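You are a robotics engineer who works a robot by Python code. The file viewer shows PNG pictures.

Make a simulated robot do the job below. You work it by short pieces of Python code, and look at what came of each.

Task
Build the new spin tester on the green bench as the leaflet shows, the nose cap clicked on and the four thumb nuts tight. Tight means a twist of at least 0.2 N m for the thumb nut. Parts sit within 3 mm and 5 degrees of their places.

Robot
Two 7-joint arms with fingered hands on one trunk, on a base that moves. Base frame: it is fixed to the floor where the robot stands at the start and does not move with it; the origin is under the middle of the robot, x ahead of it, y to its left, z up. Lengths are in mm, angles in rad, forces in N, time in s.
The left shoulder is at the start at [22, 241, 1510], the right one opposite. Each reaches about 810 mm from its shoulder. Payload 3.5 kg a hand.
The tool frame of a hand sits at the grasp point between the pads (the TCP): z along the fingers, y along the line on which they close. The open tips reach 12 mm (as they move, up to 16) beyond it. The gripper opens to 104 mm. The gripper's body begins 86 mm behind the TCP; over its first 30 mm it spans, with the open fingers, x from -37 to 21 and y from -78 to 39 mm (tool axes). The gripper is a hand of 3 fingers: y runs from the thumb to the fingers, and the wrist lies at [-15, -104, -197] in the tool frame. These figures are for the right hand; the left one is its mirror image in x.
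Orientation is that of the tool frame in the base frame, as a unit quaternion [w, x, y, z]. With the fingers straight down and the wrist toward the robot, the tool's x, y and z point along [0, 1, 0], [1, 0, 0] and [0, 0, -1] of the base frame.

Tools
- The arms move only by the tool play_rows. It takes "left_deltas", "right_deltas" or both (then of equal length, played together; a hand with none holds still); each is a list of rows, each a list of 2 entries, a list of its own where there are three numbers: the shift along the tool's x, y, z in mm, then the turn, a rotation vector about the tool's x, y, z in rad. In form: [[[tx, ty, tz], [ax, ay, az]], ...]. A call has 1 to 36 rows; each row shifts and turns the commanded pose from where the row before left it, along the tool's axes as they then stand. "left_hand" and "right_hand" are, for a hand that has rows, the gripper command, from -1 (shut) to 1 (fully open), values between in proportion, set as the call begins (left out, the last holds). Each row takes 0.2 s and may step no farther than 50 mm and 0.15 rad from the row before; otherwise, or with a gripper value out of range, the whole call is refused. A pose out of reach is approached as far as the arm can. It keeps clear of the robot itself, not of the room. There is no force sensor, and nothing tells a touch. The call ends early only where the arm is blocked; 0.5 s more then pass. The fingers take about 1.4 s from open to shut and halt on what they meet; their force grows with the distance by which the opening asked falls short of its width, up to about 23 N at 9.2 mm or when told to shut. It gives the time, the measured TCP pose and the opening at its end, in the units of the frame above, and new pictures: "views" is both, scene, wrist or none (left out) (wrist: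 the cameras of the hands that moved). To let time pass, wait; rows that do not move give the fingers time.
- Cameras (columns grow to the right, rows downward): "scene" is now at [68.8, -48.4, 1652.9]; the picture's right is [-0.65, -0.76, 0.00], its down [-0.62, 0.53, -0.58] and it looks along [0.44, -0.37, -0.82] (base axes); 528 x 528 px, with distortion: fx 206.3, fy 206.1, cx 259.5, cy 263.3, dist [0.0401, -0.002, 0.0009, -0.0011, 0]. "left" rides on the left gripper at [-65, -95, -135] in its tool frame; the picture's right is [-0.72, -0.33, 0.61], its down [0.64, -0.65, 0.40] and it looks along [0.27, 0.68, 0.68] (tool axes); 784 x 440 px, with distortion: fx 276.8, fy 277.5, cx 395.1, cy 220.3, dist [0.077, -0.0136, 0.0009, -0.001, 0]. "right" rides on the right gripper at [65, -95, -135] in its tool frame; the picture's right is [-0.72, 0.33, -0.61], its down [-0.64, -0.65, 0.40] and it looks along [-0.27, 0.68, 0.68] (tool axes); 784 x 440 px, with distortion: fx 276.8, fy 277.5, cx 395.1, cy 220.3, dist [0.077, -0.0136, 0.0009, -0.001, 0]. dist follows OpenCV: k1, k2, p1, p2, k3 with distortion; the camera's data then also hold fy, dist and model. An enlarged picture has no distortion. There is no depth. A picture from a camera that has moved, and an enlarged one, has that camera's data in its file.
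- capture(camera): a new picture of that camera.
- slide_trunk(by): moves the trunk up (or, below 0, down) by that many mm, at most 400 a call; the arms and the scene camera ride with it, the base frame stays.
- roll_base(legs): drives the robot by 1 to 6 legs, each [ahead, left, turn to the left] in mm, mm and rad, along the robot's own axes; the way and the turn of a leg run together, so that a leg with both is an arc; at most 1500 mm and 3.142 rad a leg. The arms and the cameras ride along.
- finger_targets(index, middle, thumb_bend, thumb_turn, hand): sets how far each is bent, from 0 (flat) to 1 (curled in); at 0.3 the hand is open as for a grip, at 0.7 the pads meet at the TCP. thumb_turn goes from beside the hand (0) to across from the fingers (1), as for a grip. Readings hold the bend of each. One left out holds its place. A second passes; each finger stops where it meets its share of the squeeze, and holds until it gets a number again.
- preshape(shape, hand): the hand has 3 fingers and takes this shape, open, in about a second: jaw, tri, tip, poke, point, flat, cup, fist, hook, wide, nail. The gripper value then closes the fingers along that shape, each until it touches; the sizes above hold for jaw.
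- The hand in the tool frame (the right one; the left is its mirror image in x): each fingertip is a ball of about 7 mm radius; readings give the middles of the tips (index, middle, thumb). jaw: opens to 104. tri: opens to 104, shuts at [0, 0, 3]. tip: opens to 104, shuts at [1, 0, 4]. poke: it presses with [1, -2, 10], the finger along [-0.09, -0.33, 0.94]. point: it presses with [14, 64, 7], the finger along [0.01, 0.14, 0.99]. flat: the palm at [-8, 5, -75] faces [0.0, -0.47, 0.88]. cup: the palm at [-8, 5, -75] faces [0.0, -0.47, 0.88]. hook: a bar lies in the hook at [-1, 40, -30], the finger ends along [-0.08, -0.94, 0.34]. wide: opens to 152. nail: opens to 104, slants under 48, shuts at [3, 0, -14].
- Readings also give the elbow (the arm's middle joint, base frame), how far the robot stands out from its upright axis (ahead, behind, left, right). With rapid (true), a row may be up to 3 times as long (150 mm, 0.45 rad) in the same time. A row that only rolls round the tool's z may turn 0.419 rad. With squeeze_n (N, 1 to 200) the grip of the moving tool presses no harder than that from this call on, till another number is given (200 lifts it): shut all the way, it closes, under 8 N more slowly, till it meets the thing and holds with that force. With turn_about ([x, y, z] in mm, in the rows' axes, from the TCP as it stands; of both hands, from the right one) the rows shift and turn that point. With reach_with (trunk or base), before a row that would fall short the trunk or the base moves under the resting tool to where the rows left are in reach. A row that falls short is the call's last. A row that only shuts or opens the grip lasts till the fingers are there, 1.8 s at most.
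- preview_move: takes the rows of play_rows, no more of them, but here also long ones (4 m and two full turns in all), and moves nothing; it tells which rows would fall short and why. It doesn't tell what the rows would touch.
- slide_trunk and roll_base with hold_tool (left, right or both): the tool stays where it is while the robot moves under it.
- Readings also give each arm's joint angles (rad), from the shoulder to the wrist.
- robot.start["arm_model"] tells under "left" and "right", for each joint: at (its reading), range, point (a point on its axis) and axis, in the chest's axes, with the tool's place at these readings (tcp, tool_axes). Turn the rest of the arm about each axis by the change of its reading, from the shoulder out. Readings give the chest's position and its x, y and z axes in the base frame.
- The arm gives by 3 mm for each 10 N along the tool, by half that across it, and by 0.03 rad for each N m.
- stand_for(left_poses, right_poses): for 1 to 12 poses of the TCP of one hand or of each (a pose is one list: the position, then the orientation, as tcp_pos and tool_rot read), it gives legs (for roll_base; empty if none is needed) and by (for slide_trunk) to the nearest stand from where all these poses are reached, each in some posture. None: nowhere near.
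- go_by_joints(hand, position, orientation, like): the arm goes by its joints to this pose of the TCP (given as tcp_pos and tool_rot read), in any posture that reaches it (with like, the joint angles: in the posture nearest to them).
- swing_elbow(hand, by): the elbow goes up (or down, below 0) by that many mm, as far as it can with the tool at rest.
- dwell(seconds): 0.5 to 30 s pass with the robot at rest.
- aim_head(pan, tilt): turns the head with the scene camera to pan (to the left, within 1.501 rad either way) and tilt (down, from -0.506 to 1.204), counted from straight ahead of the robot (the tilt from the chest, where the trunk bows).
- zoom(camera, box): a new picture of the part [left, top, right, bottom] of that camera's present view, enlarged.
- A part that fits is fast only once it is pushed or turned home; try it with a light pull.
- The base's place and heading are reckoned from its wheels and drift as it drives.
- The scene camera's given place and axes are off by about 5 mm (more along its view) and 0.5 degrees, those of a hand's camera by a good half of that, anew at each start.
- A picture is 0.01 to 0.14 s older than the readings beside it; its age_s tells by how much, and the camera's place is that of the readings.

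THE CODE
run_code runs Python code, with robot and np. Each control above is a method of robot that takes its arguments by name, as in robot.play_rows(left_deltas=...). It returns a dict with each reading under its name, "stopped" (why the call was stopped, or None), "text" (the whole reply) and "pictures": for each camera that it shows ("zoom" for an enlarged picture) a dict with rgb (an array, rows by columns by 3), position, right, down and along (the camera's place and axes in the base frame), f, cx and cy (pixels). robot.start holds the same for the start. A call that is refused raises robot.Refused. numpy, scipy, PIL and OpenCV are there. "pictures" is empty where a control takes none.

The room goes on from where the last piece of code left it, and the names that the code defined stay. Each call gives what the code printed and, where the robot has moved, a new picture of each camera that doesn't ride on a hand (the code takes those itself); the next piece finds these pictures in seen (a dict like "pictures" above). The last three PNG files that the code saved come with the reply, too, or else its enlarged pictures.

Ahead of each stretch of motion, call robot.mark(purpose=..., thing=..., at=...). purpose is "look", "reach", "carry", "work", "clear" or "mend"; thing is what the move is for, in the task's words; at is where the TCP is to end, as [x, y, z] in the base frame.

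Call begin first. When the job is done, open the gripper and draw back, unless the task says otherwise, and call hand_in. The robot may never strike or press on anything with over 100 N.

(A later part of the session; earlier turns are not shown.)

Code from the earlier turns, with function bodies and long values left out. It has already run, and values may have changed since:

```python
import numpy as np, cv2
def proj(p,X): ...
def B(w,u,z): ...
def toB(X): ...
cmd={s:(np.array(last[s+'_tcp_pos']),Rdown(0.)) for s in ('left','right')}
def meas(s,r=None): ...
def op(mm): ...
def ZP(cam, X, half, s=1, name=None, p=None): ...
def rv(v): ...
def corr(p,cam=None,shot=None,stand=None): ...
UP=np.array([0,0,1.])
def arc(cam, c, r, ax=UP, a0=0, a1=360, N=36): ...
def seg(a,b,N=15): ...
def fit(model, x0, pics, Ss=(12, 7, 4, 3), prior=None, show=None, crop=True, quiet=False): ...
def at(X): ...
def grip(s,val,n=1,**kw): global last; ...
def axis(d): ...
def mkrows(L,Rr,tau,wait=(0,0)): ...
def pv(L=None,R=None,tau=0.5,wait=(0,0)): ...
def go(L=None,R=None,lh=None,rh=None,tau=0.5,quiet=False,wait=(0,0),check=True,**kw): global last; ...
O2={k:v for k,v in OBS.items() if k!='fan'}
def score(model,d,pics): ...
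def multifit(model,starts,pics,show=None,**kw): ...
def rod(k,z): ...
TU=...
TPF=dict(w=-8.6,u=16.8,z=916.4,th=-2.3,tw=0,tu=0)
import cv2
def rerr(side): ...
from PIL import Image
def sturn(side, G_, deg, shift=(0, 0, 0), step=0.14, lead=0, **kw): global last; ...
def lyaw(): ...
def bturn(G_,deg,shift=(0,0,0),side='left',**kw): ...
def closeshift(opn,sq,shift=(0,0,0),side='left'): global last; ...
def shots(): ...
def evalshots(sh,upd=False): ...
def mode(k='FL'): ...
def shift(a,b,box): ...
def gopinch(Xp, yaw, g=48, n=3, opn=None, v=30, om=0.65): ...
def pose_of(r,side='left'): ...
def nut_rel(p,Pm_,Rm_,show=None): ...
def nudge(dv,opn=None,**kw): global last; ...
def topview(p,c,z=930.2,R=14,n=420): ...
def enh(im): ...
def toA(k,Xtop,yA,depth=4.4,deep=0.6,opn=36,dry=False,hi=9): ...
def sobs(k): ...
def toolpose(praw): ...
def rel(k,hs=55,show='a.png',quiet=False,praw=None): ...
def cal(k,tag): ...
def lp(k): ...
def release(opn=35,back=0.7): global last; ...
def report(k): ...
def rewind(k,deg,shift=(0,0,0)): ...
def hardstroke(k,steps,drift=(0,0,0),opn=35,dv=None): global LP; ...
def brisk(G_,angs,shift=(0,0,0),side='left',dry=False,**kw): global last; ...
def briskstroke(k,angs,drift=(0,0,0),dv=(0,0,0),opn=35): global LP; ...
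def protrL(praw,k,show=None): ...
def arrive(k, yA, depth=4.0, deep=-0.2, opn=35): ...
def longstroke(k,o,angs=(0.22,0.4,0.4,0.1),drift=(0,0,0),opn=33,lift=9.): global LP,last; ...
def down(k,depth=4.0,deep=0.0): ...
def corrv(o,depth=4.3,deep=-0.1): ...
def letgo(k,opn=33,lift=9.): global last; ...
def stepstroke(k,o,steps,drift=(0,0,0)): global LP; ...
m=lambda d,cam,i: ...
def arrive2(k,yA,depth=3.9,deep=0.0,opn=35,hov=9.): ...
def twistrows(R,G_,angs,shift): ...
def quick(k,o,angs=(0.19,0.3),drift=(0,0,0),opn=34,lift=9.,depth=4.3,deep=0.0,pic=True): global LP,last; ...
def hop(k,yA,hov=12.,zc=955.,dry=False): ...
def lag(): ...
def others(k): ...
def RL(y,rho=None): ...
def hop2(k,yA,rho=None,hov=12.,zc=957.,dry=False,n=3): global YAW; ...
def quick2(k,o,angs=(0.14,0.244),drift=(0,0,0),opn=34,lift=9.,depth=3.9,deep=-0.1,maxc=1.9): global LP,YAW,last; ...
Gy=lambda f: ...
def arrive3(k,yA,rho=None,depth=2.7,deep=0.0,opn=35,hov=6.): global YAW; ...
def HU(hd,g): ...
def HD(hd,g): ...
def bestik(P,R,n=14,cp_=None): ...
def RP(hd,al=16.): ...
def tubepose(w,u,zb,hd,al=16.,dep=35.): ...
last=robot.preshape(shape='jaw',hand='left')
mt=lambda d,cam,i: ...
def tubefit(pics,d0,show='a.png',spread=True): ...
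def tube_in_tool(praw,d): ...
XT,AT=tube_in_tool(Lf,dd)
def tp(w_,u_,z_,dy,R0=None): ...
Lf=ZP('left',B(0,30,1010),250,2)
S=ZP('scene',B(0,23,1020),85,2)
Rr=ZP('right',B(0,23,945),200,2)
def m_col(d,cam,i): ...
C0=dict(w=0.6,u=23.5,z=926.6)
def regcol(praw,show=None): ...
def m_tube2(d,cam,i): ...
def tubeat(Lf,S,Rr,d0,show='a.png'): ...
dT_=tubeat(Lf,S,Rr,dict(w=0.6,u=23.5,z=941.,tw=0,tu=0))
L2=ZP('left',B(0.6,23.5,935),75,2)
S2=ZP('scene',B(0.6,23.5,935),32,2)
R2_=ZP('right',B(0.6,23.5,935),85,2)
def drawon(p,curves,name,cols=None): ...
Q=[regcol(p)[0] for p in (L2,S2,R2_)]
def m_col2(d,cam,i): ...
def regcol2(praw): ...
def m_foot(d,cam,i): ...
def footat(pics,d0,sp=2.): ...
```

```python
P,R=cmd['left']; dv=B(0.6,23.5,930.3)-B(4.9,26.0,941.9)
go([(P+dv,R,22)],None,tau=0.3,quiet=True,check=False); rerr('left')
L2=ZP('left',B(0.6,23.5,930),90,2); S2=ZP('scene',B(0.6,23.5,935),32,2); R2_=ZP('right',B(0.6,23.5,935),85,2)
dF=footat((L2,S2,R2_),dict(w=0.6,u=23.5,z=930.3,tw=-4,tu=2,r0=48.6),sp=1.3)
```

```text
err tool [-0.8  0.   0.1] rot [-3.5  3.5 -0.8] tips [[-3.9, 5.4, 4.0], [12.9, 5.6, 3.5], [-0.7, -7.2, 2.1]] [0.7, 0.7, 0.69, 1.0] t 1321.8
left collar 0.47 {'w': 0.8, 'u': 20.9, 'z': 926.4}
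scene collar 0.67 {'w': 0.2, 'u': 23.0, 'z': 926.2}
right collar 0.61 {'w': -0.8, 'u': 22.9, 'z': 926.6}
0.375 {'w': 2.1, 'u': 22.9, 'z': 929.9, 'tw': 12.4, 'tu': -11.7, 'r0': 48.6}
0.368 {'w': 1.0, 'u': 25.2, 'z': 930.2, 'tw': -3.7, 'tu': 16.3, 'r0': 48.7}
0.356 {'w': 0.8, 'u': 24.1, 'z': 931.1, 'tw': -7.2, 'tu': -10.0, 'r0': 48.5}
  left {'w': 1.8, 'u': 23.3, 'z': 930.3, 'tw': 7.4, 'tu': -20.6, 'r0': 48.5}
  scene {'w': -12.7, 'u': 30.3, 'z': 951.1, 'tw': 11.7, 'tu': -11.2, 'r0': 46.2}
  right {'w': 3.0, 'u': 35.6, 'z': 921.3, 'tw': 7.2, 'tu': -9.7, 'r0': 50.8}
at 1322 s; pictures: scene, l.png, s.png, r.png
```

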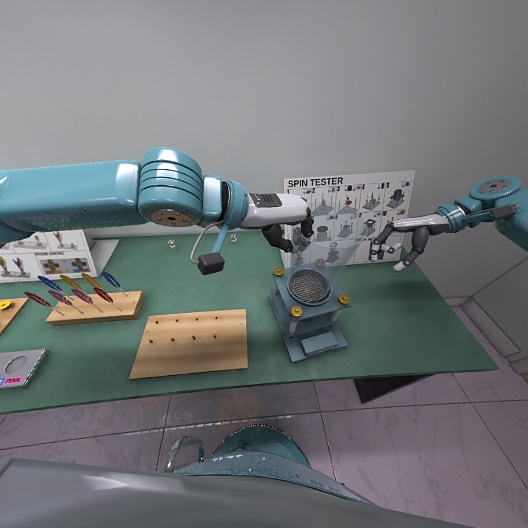

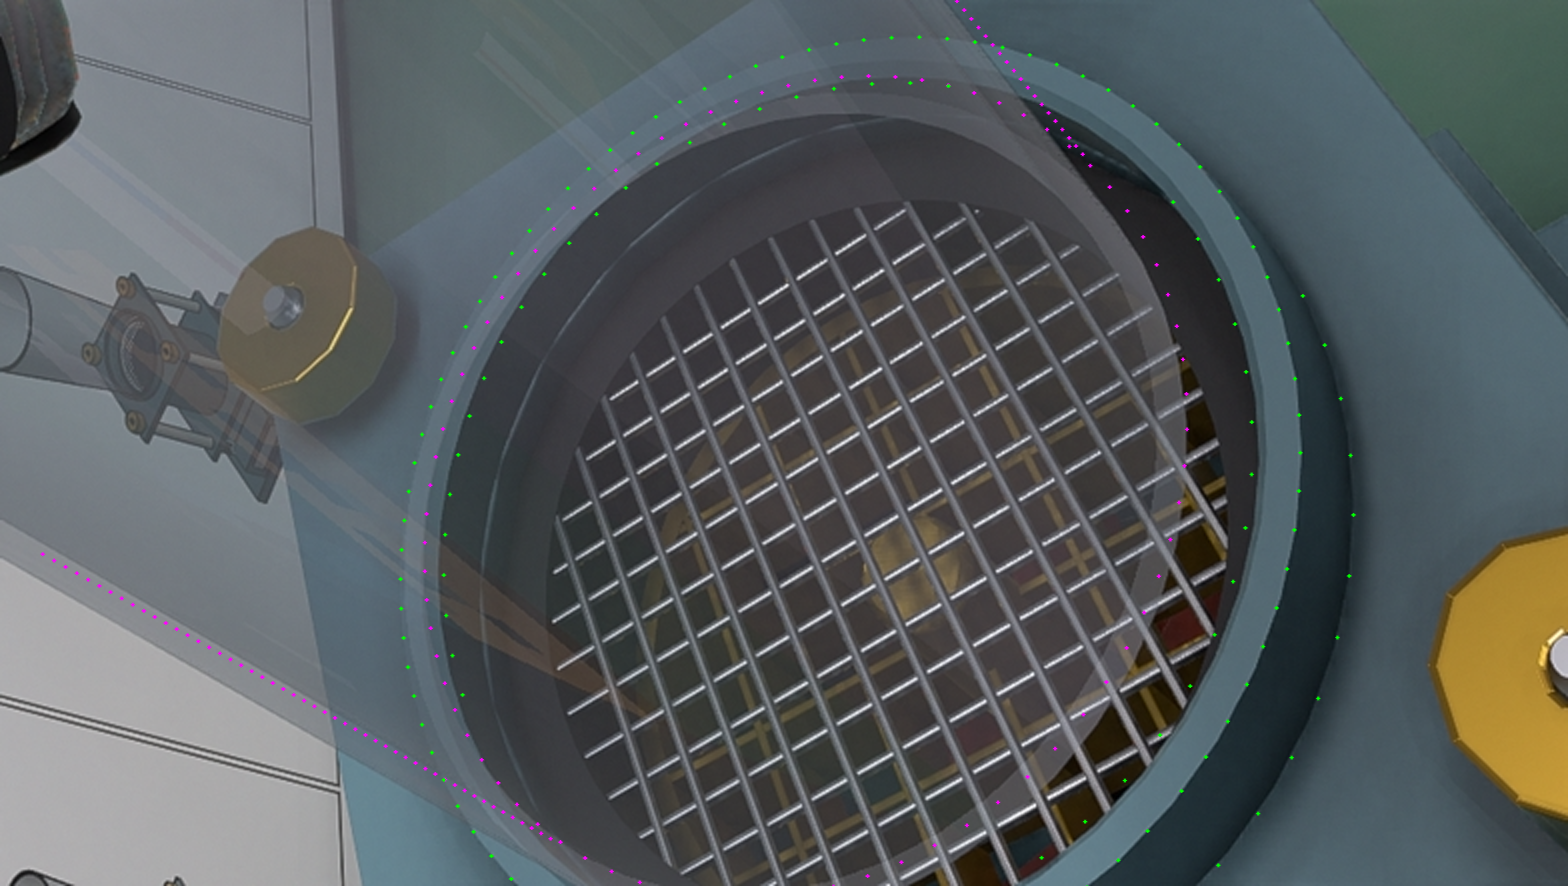

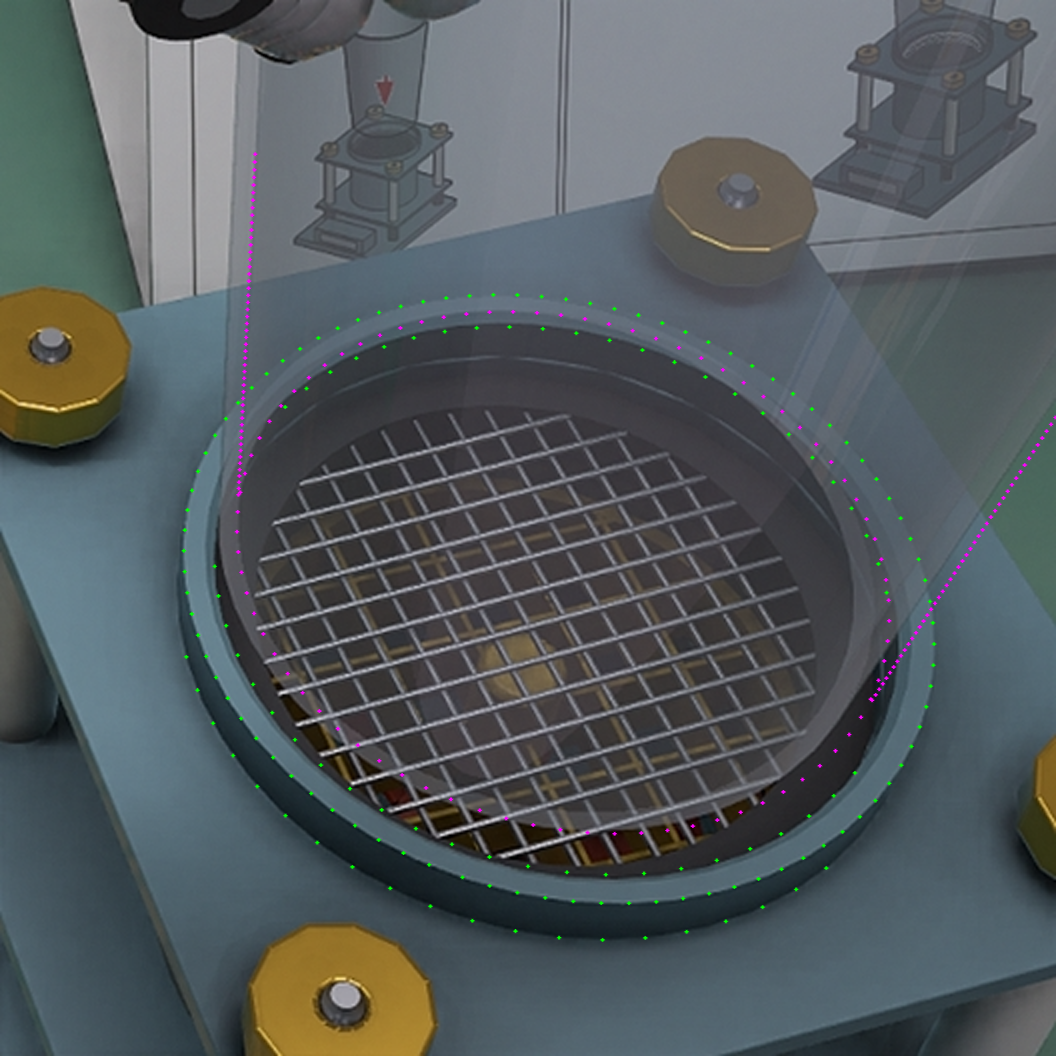

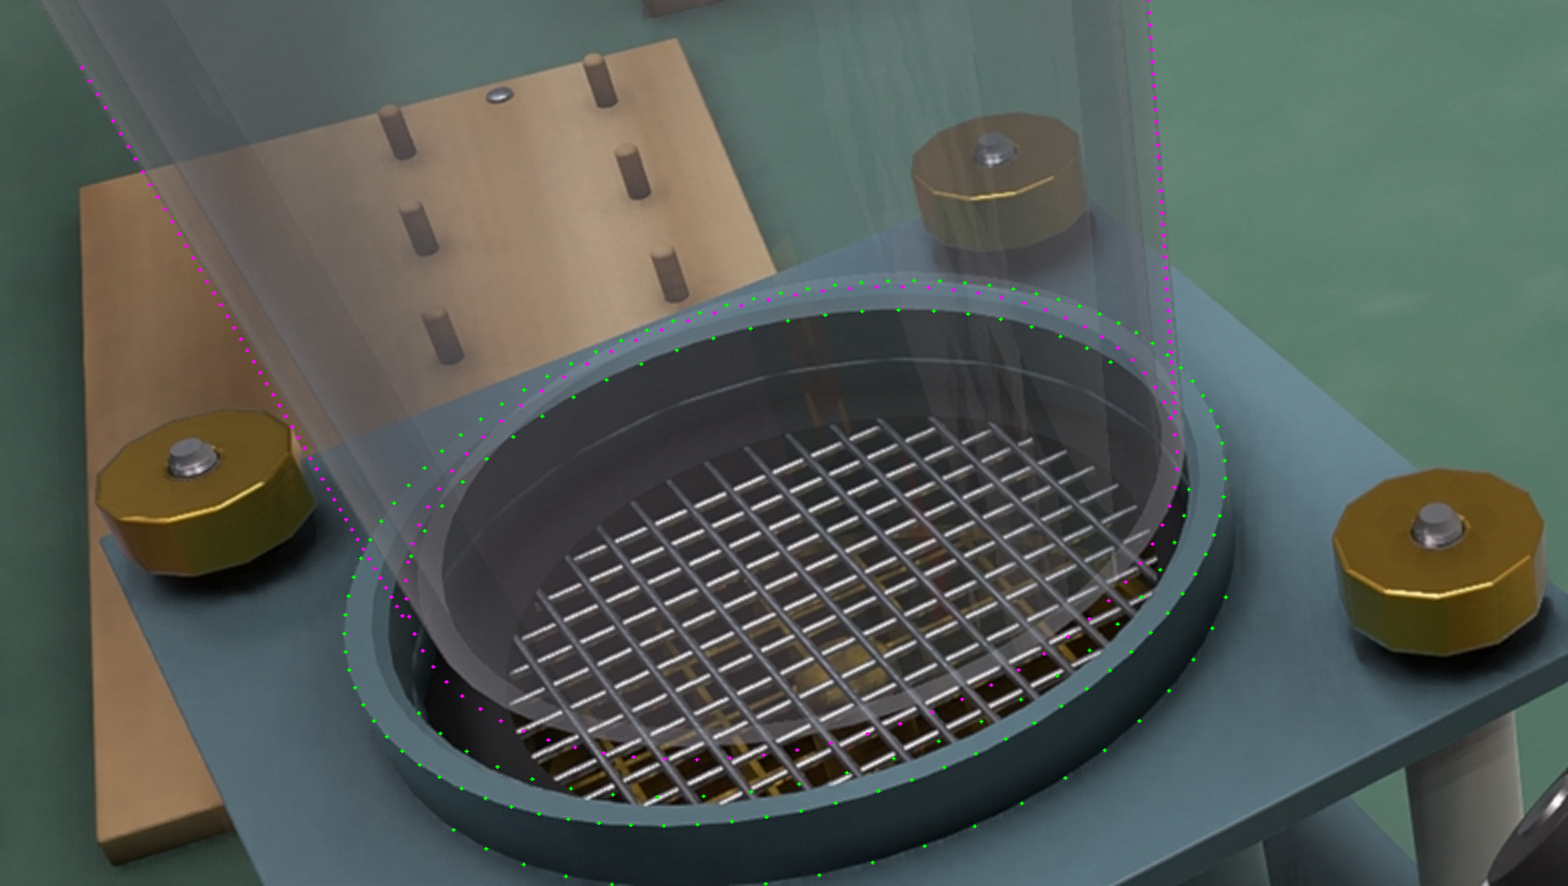

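```python
def m_foot2(d,cam,i):
    cs=m_foot(dict(d,r0=48.6),cam,i); c=B(d['w'],d['u'],d['z']); return [arc(cam,c,48.6,axis(d),-75,75,50),cs[2],cs[3]]
def footat2(pics,d0,sp=1.):
    Q=[regcol2(p) for p in pics]
    st=[dict(d0,w=d0['w']+a*sp,u=d0['u']+b*sp,z=d0['z']+c*sp) for a,b,c in ((0,0,0),(1,0,0),(-1,0,0),(0,1,0),(0,-1,0),(0,0,1),(0,0,-1))]
    d=multifit(m_foot2,st,Q,Ss=(8,6,4,3),prior=dict(tw=30,tu=30))
    for q,nm in zip(Q,('l.png','s.png','r.png')):
        cs=m_foot(dict(d,r0=48.6),q['position'],0); drawon(q,[cs[0],cs[2],cs[3]],nm,[(255,0,255)]*3)
    return d
dF=footat2((L2,S2,R2_),dict(w=2.7,u=25.6,z=930.2,tw=0,tu=0))
```

```text
left collar 0.47 {'w': 0.8, 'u': 20.9, 'z': 926.4}
scene collar 0.67 {'w': 0.2, 'u': 23.0, 'z': 926.2}
right collar 0.61 {'w': -0.8, 'u': 22.9, 'z': 926.6}
0.625 {'w': 3.6, 'u': 24.7, 'z': 929.6, 'tw': -9.4, 'tu': 3.1}
0.622 {'w': 3.6, 'u': 24.8, 'z': 929.6, 'tw': -9.3, 'tu': 2.4}
0.604 {'w': 3.6, 'u': 25.0, 'z': 929.4, 'tw': -9.8, 'tu': -0.2}
at 1322 s; pictures: l.png, s.png, r.png
```

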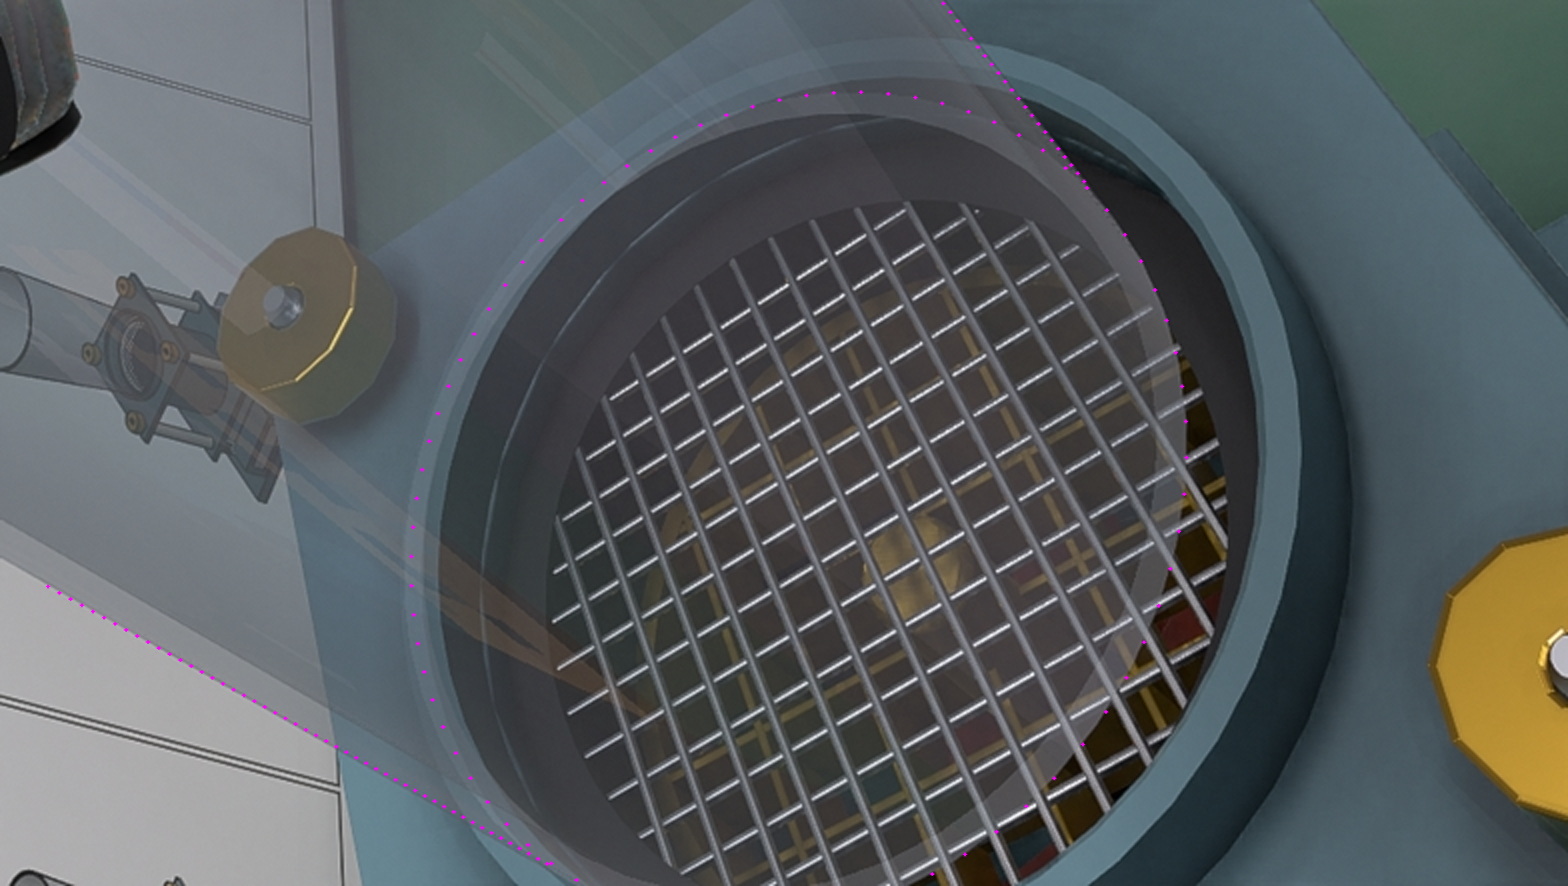

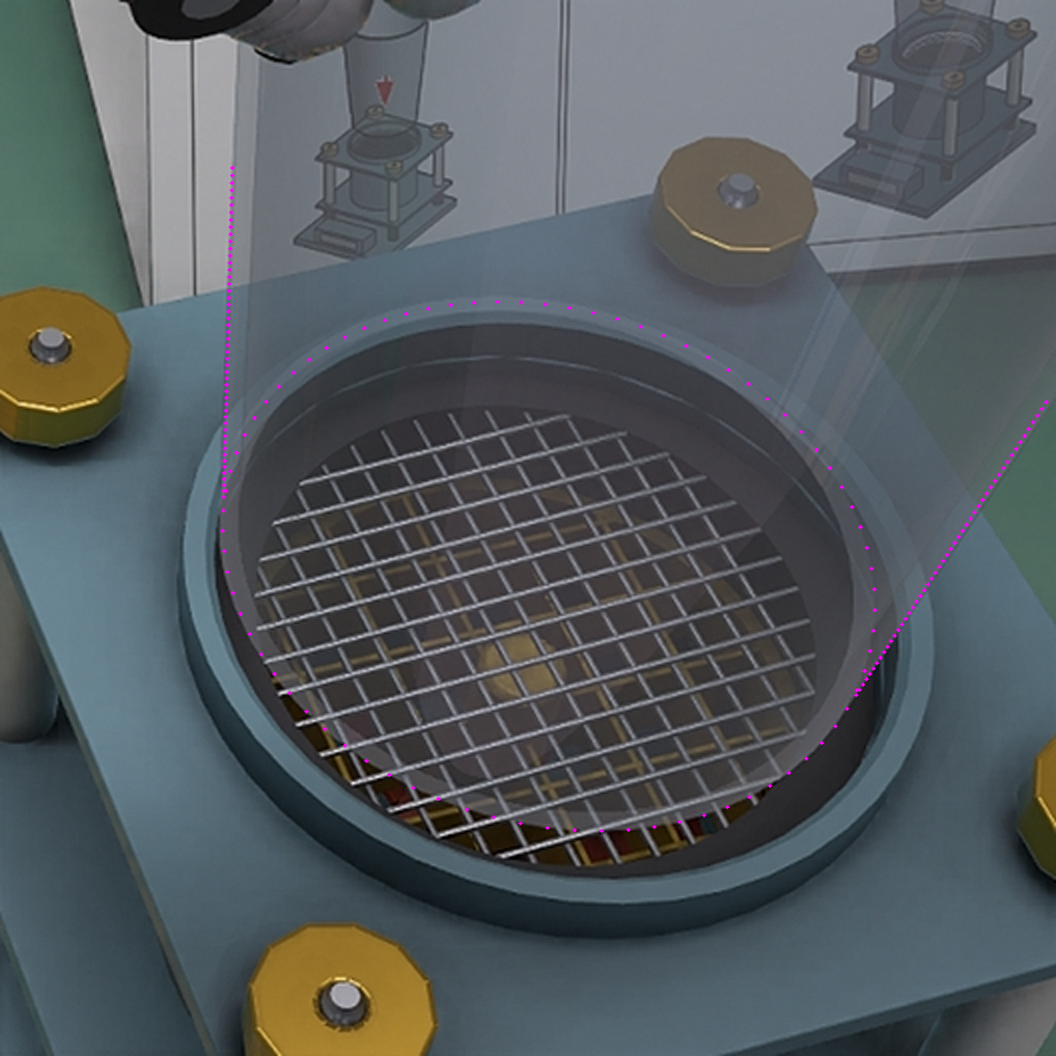

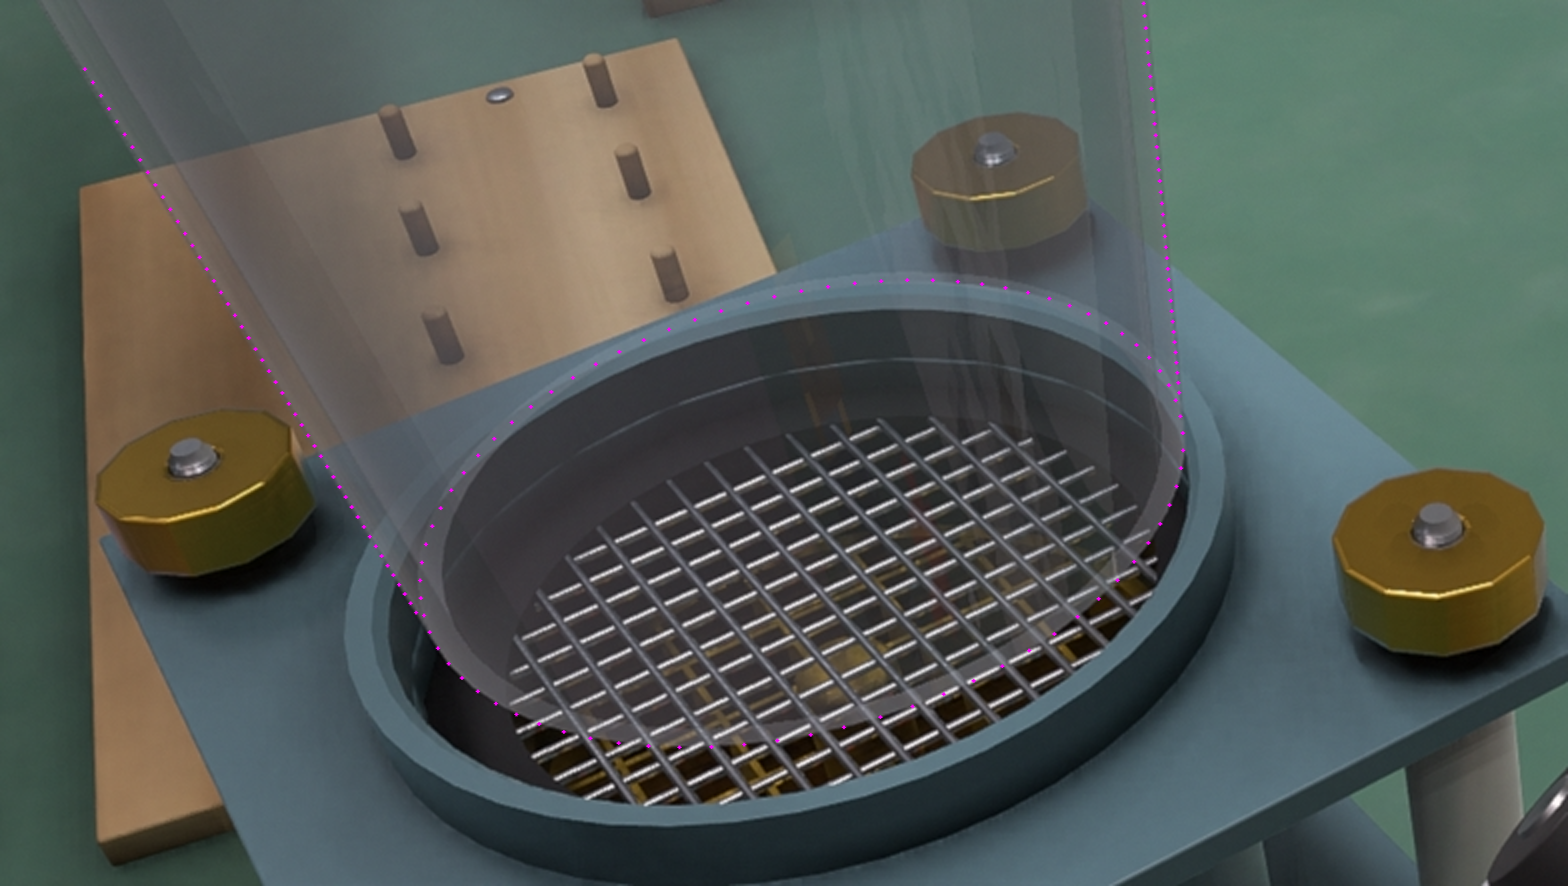

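```python
Pa,Ra=toolpose(Lf); Pb,Rb=toolpose(L2)
Xa=Ra.T@(B(5.6,23.5,940.3)-Pa); Xb=Rb.T@(B(3.8,22.3,929.5)-Pb)
print('in tool: pick',XT.round(1),'hover',Xa.round(1),'now',Xb.round(1),'drift (bench)',(toB(Rb@(Xb-Xa)+B(0,0,0))).round(1))
P,R=cmd['left']; dv=B(-3.5,-1.4,0)-B(0,0,0)
go([(P+dv*0.9+[0,0,-1.2],R,12),(P+dv+[0,0,-5.5],R,14)],None,tau=0.2,quiet=True,check=False); rerr('left')
L2=ZP('left',B(0.6,23.5,926),90,2); S2=ZP('scene',B(0.6,23.5,935),32,2); R2_=ZP('right',B(0.6,23.5,935),85,2)
dF=footat2((L2,S2,R2_),dict(w=0.8,u=23.6,z=924.2,tw=-10,tu=2))
```

```text
in tool: pick [  0.2  -9.2 168.2] hover [  5.1 -10.1 169.9] now [  8.5 -10.1 170.3] drift (bench) [ 3.3  0.7 -0.3]
err tool [ 0.5  0.1 -0. ] rot [-3.5  3.5 -0.8] tips [[-3.9, 5.4, 4.0], [11.8, 5.7, 3.0], [-0.7, -7.2, 2.1]] [0.7, 0.7, 0.69, 1.0] t 1323.1
left collar 0.48 {'w': 2.4, 'u': 22.5, 'z': 926.0}
scene collar 0.65 {'w': 0.1, 'u': 23.0, 'z': 926.3}
right collar 0.60 {'w': -0.8, 'u': 23.0, 'z': 926.5}
0.582 {'w': -0.1, 'u': 23.3, 'z': 924.4, 'tw': -11.5, 'tu': 2.7}
0.542 {'w': -0.5, 'u': 24.0, 'z': 924.4, 'tw': 5.5, 'tu': -14.6}
0.524 {'w': -0.4, 'u': 24.1, 'z': 924.3, 'tw': 4.8, 'tu': -15.7}
at 1323 s; pictures: scene, l.png, s.png, r.png
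```

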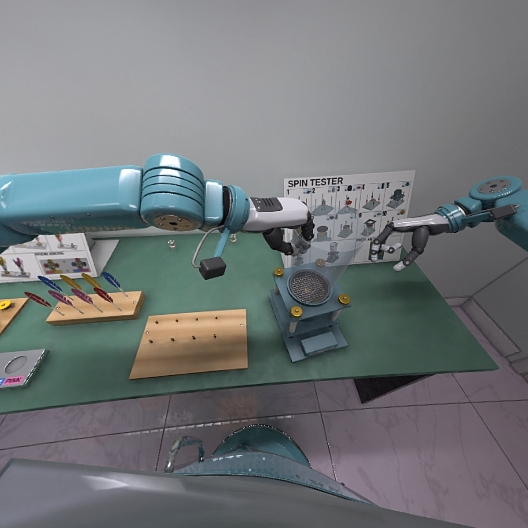

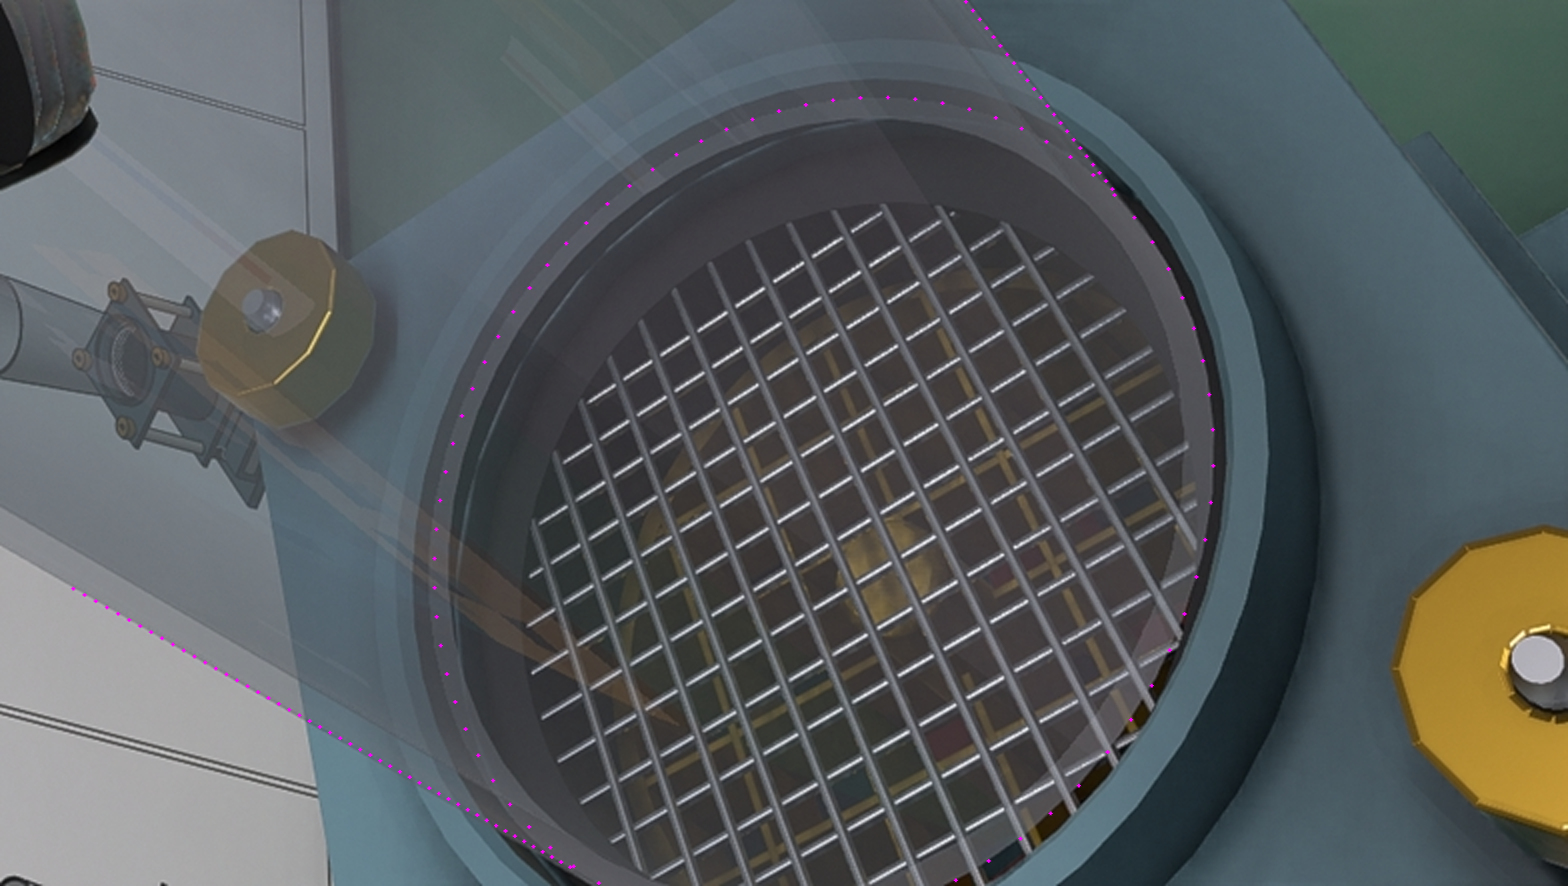

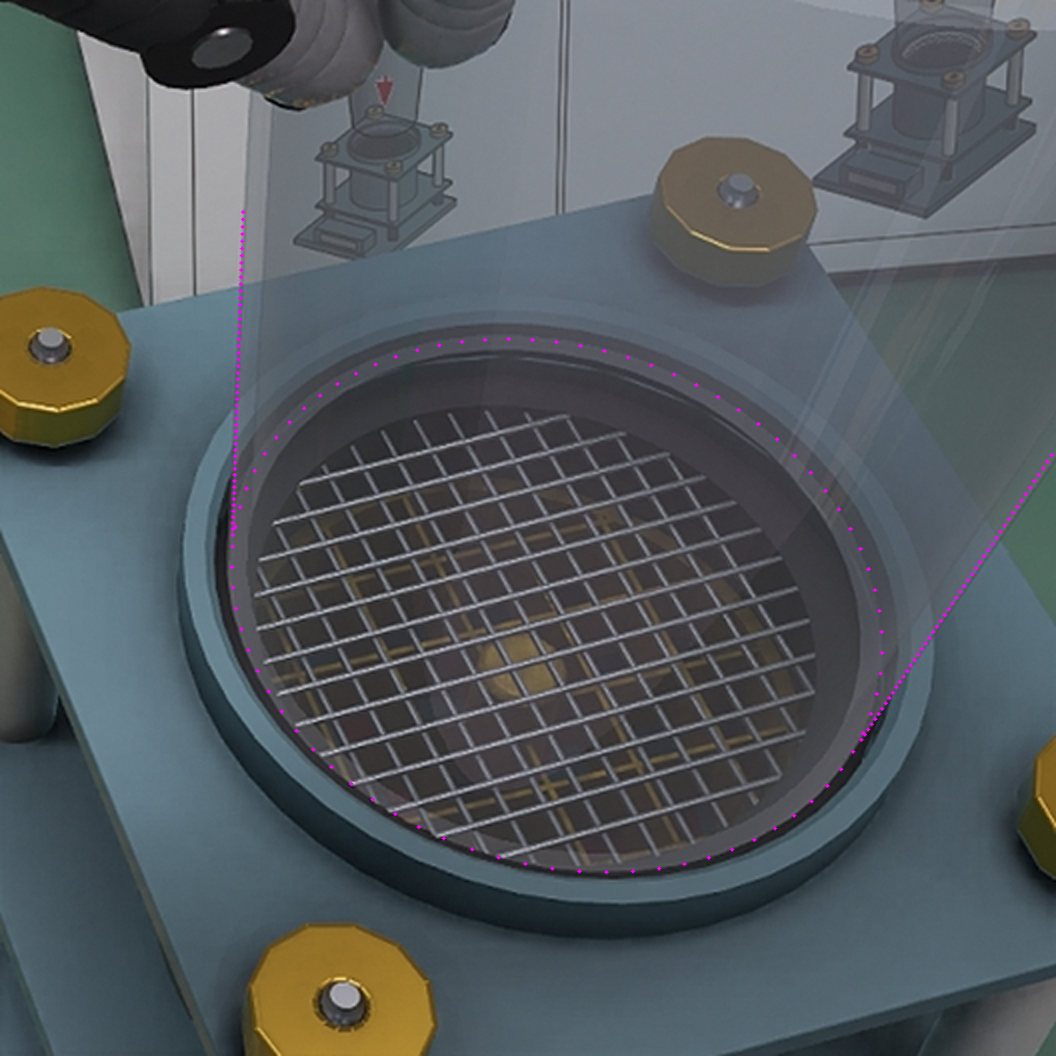

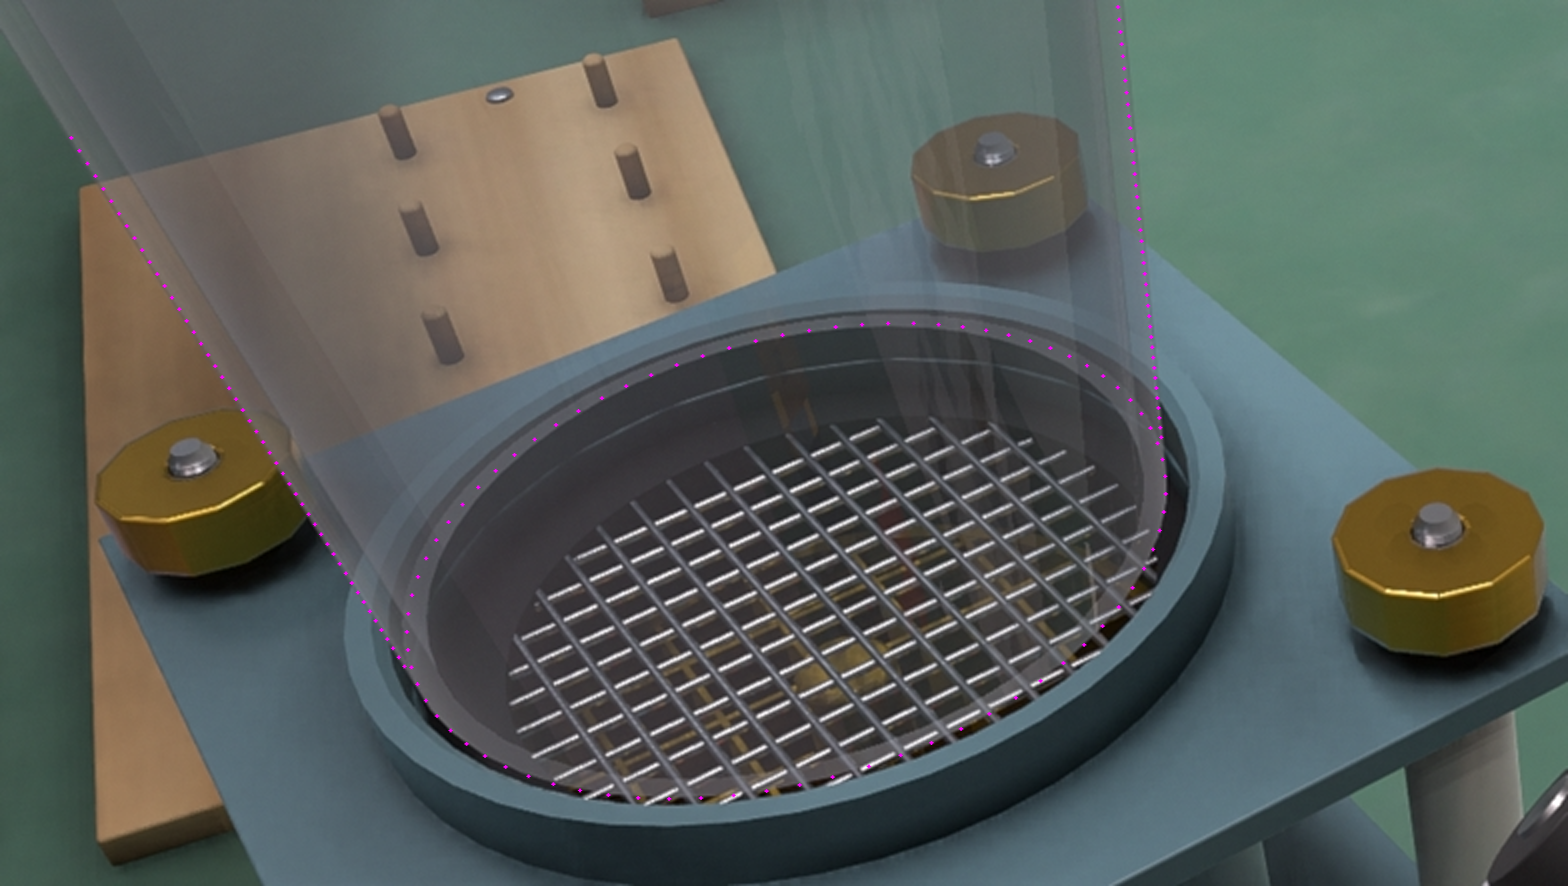

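```python
P,R=cmd['left']; dv=B(0.7,0.1,-13.4)-B(0,0,0)
go([(P+dv,R,18)],None,tau=0.2,quiet=True,check=False); l1=last; e1=R.T@(meas('left')[0]-cmd['left'][0])
robot.mark(purpose='clear',thing='clear tube',at=at(P+dv+[0,0,70]))
grip('left',op(24),1); print('at the seat',e1.round(1),l1['clock'],l1['left_fingertips']); rerr('left')
L2=ZP('left',B(0.6,23.5,922),90,2); S2=ZP('scene',B(0.6,23.5,935),32,2); R2_=ZP('right',B(0.6,23.5,935),85,2)
dF=footat2((L2,S2,R2_),dict(w=0.6,u=23.5,z=910.6,tw=0,tu=0))
r_=evalshots({j:ZP('scene',rod(j,927),14,2) for j in ('FL','NR','NL')})
```

```text
left width 23.4 tips [[-6.0, 18.9, 4.1], [11.1, 19.5, 3.6], [0.4, -19.8, 3.7]] bend [0.61, 0.61, 0.62, 1.0] t 1326.1 None
at the seat [-1.9  0.  -0.6] 1324.5 [[-3.9, 5.4, 4.0], [11.5, 6.0, 3.5], [-0.7, -7.2, 2.1]]
err tool [-1.9 -0.  -0.6] rot [ 0.4  1.  -2.3] tips [[-6.0, 18.9, 4.1], [11.1, 19.5, 3.6], [0.4, -19.8, 3.7]] [0.61, 0.61, 0.62, 1.0] t 1326.1
left collar 0.44 {'w': 2.6, 'u': 21.6, 'z': 926.2}
scene collar 0.65 {'w': 0.1, 'u': 23.0, 'z': 926.2}
right collar 0.58 {'w': -0.8, 'u': 22.9, 'z': 926.6}
0.57 {'w': -0.2, 'u': 23.4, 'z': 909.2, 'tw': -4.7, 'tu': 3.3}
0.554 {'w': -0.3, 'u': 23.5, 'z': 908.8, 'tw': 3.4, 'tu': -4.1}
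0.553 {'w': -0.3, 'u': 23.5, 'z': 908.9, 'tw': 3.5, 'tu': -4.2}
FL (47.1,93.6) s0.77 ang 16.9 (+0.0) pr 2.45 | NR (-46.4,-47.9) s0.69 ang 13.8 (+0.1) pr 2.38 | NL (-70.1,69.8) s0.59 ang 0.6 (+0.2) pr 2.28 heading 11.4
at 1326 s; pictures: scene, l.png, s.png, r.png
```

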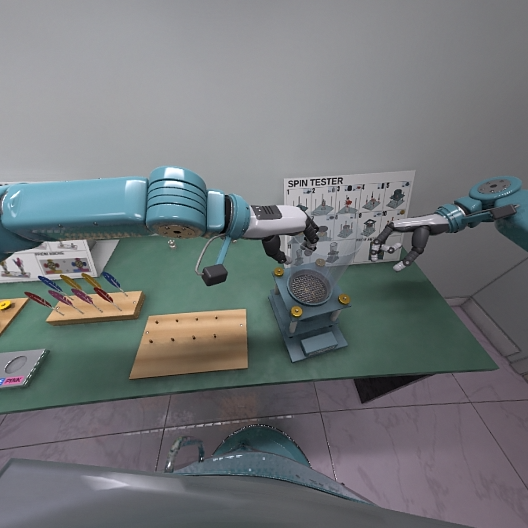

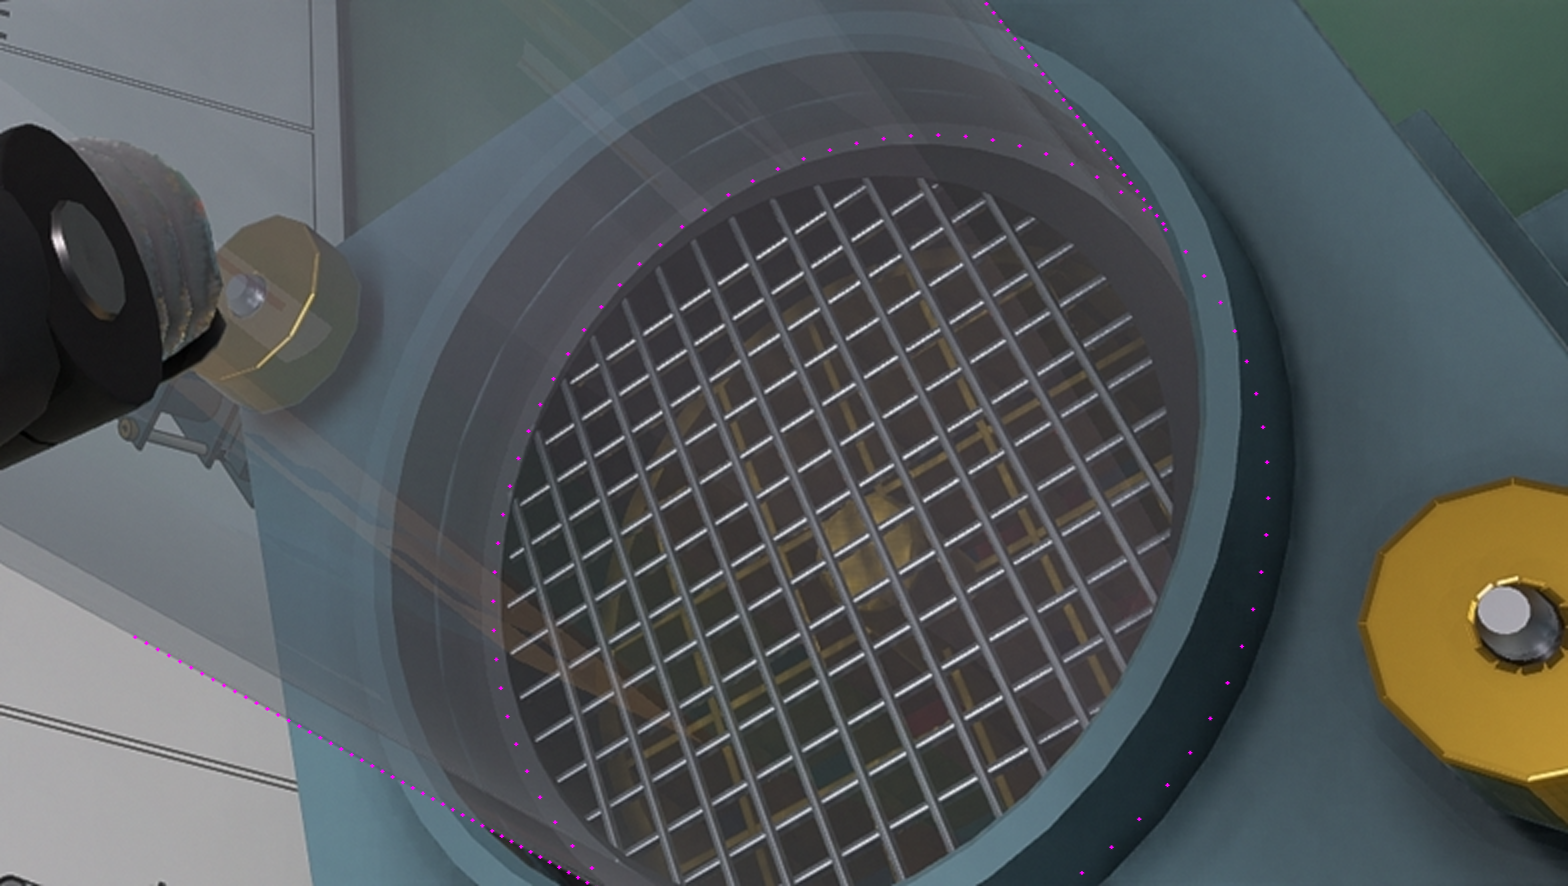

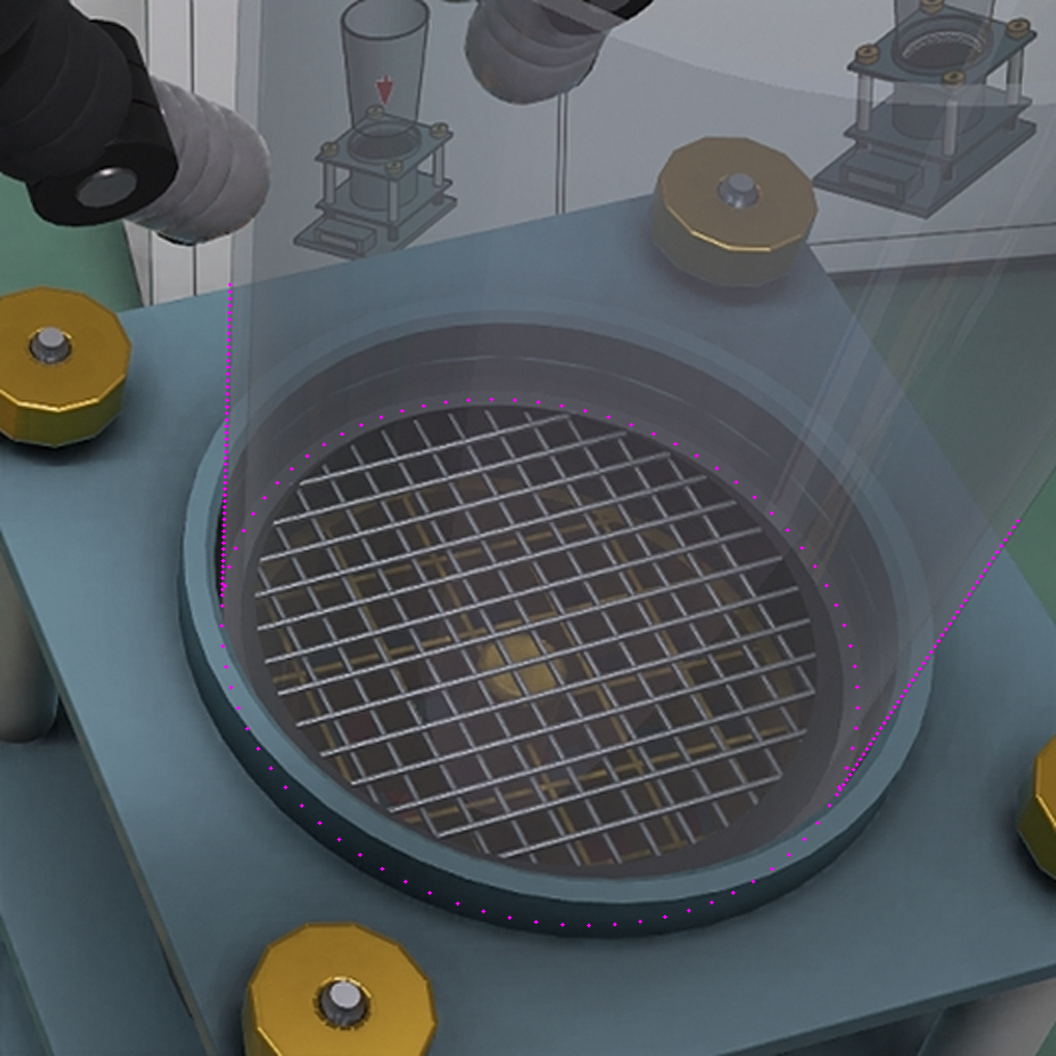

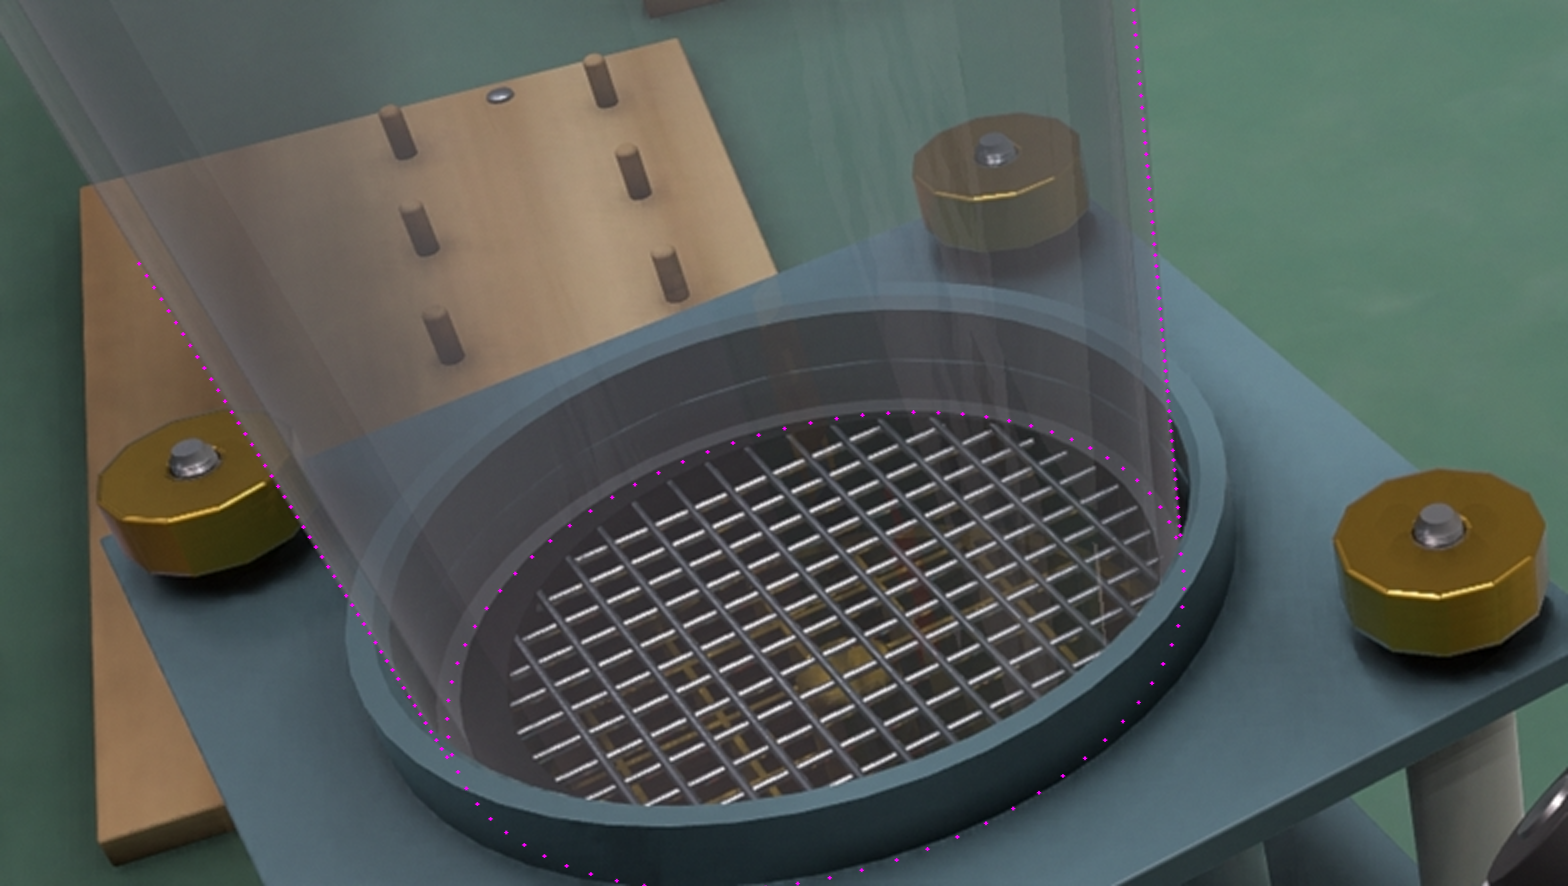

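```python
P,R=cmd['left']; Pr,Rr0=cmd['right']
Pe=B(-25,285,1115); Re=rv([0,0,np.radians(12)])@R
wl=[(P+[0,0,30],R,70,0.6),(P+[0,0,72],R,120,0.6),(Pe,Re,200,0.6)]
Pre=Pr+B(-45,-75,40)-B(0,0,0)
wr=[(Pre,Rr0,70,0.6)]
O2['tube']=(B(0.3,23.4,0),66,910,1100)
rows,ends,n=mkrows(wl,wr,0.4,(0,0)); print([toB(e[0]).round(0) for e in ends['left']])
if pv(wl,wr,0.4):
    robot.mark(purpose='clear',thing='clear tube',at=at(Pe))
    go(wl,wr,tau=0.4,lh=1.0,rh=1.0,check=False)
    S=ZP('scene',B(0,23,945),85,2,name='s.png'); Rr=ZP('right',B(0,23,930),330,2,name='r.png'); Lf=ZP('left',B(0,23,950),300,2,name='l.png')
```

```text
[array([ -27.,   78., 1073.]), array([ -27.,   78., 1082.]), array([ -27.,   78., 1096.]), array([ -27.,   78., 1114.]), array([ -27.,   83., 1132.]), array([ -26.,  105., 1137.]), array([ -26.,  140., 1133.]), array([ -26.,  176., 1129.]), array([ -26.,  213., 1124.]), array([ -25.,  249., 1120.]), array([ -25.,  276., 1116.]), array([ -25.,  285., 1115.])]
12 rows: ['every row is in reach']
left P [ 541.2 -409.5 1114.9] B [ -24.3  285.  1114.9] err [ 0.7 -0.2 -0.1] rot mrad [-6.5 -0.1  3.6] w 104.2 q [1.61, 1.46, -1.3, 2.45, 1.57, -0.62, 0.14]
right P [ 392.6 -904.1 1018.6] B [ -29.  -231.4 1018.6] err [-2.1  2.5 -0.2] rot mrad [ 2.3  0.3 -0.2] w 103.9 q [1.44, 0.82, -1.24, 0.72, 2.29, -1.82, -0.76]
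t 1329.0 stopped None [] chest [148.4, -407.2, 1210.5]
at 1329 s; pictures: scene, s.png, r.png, l.png
```

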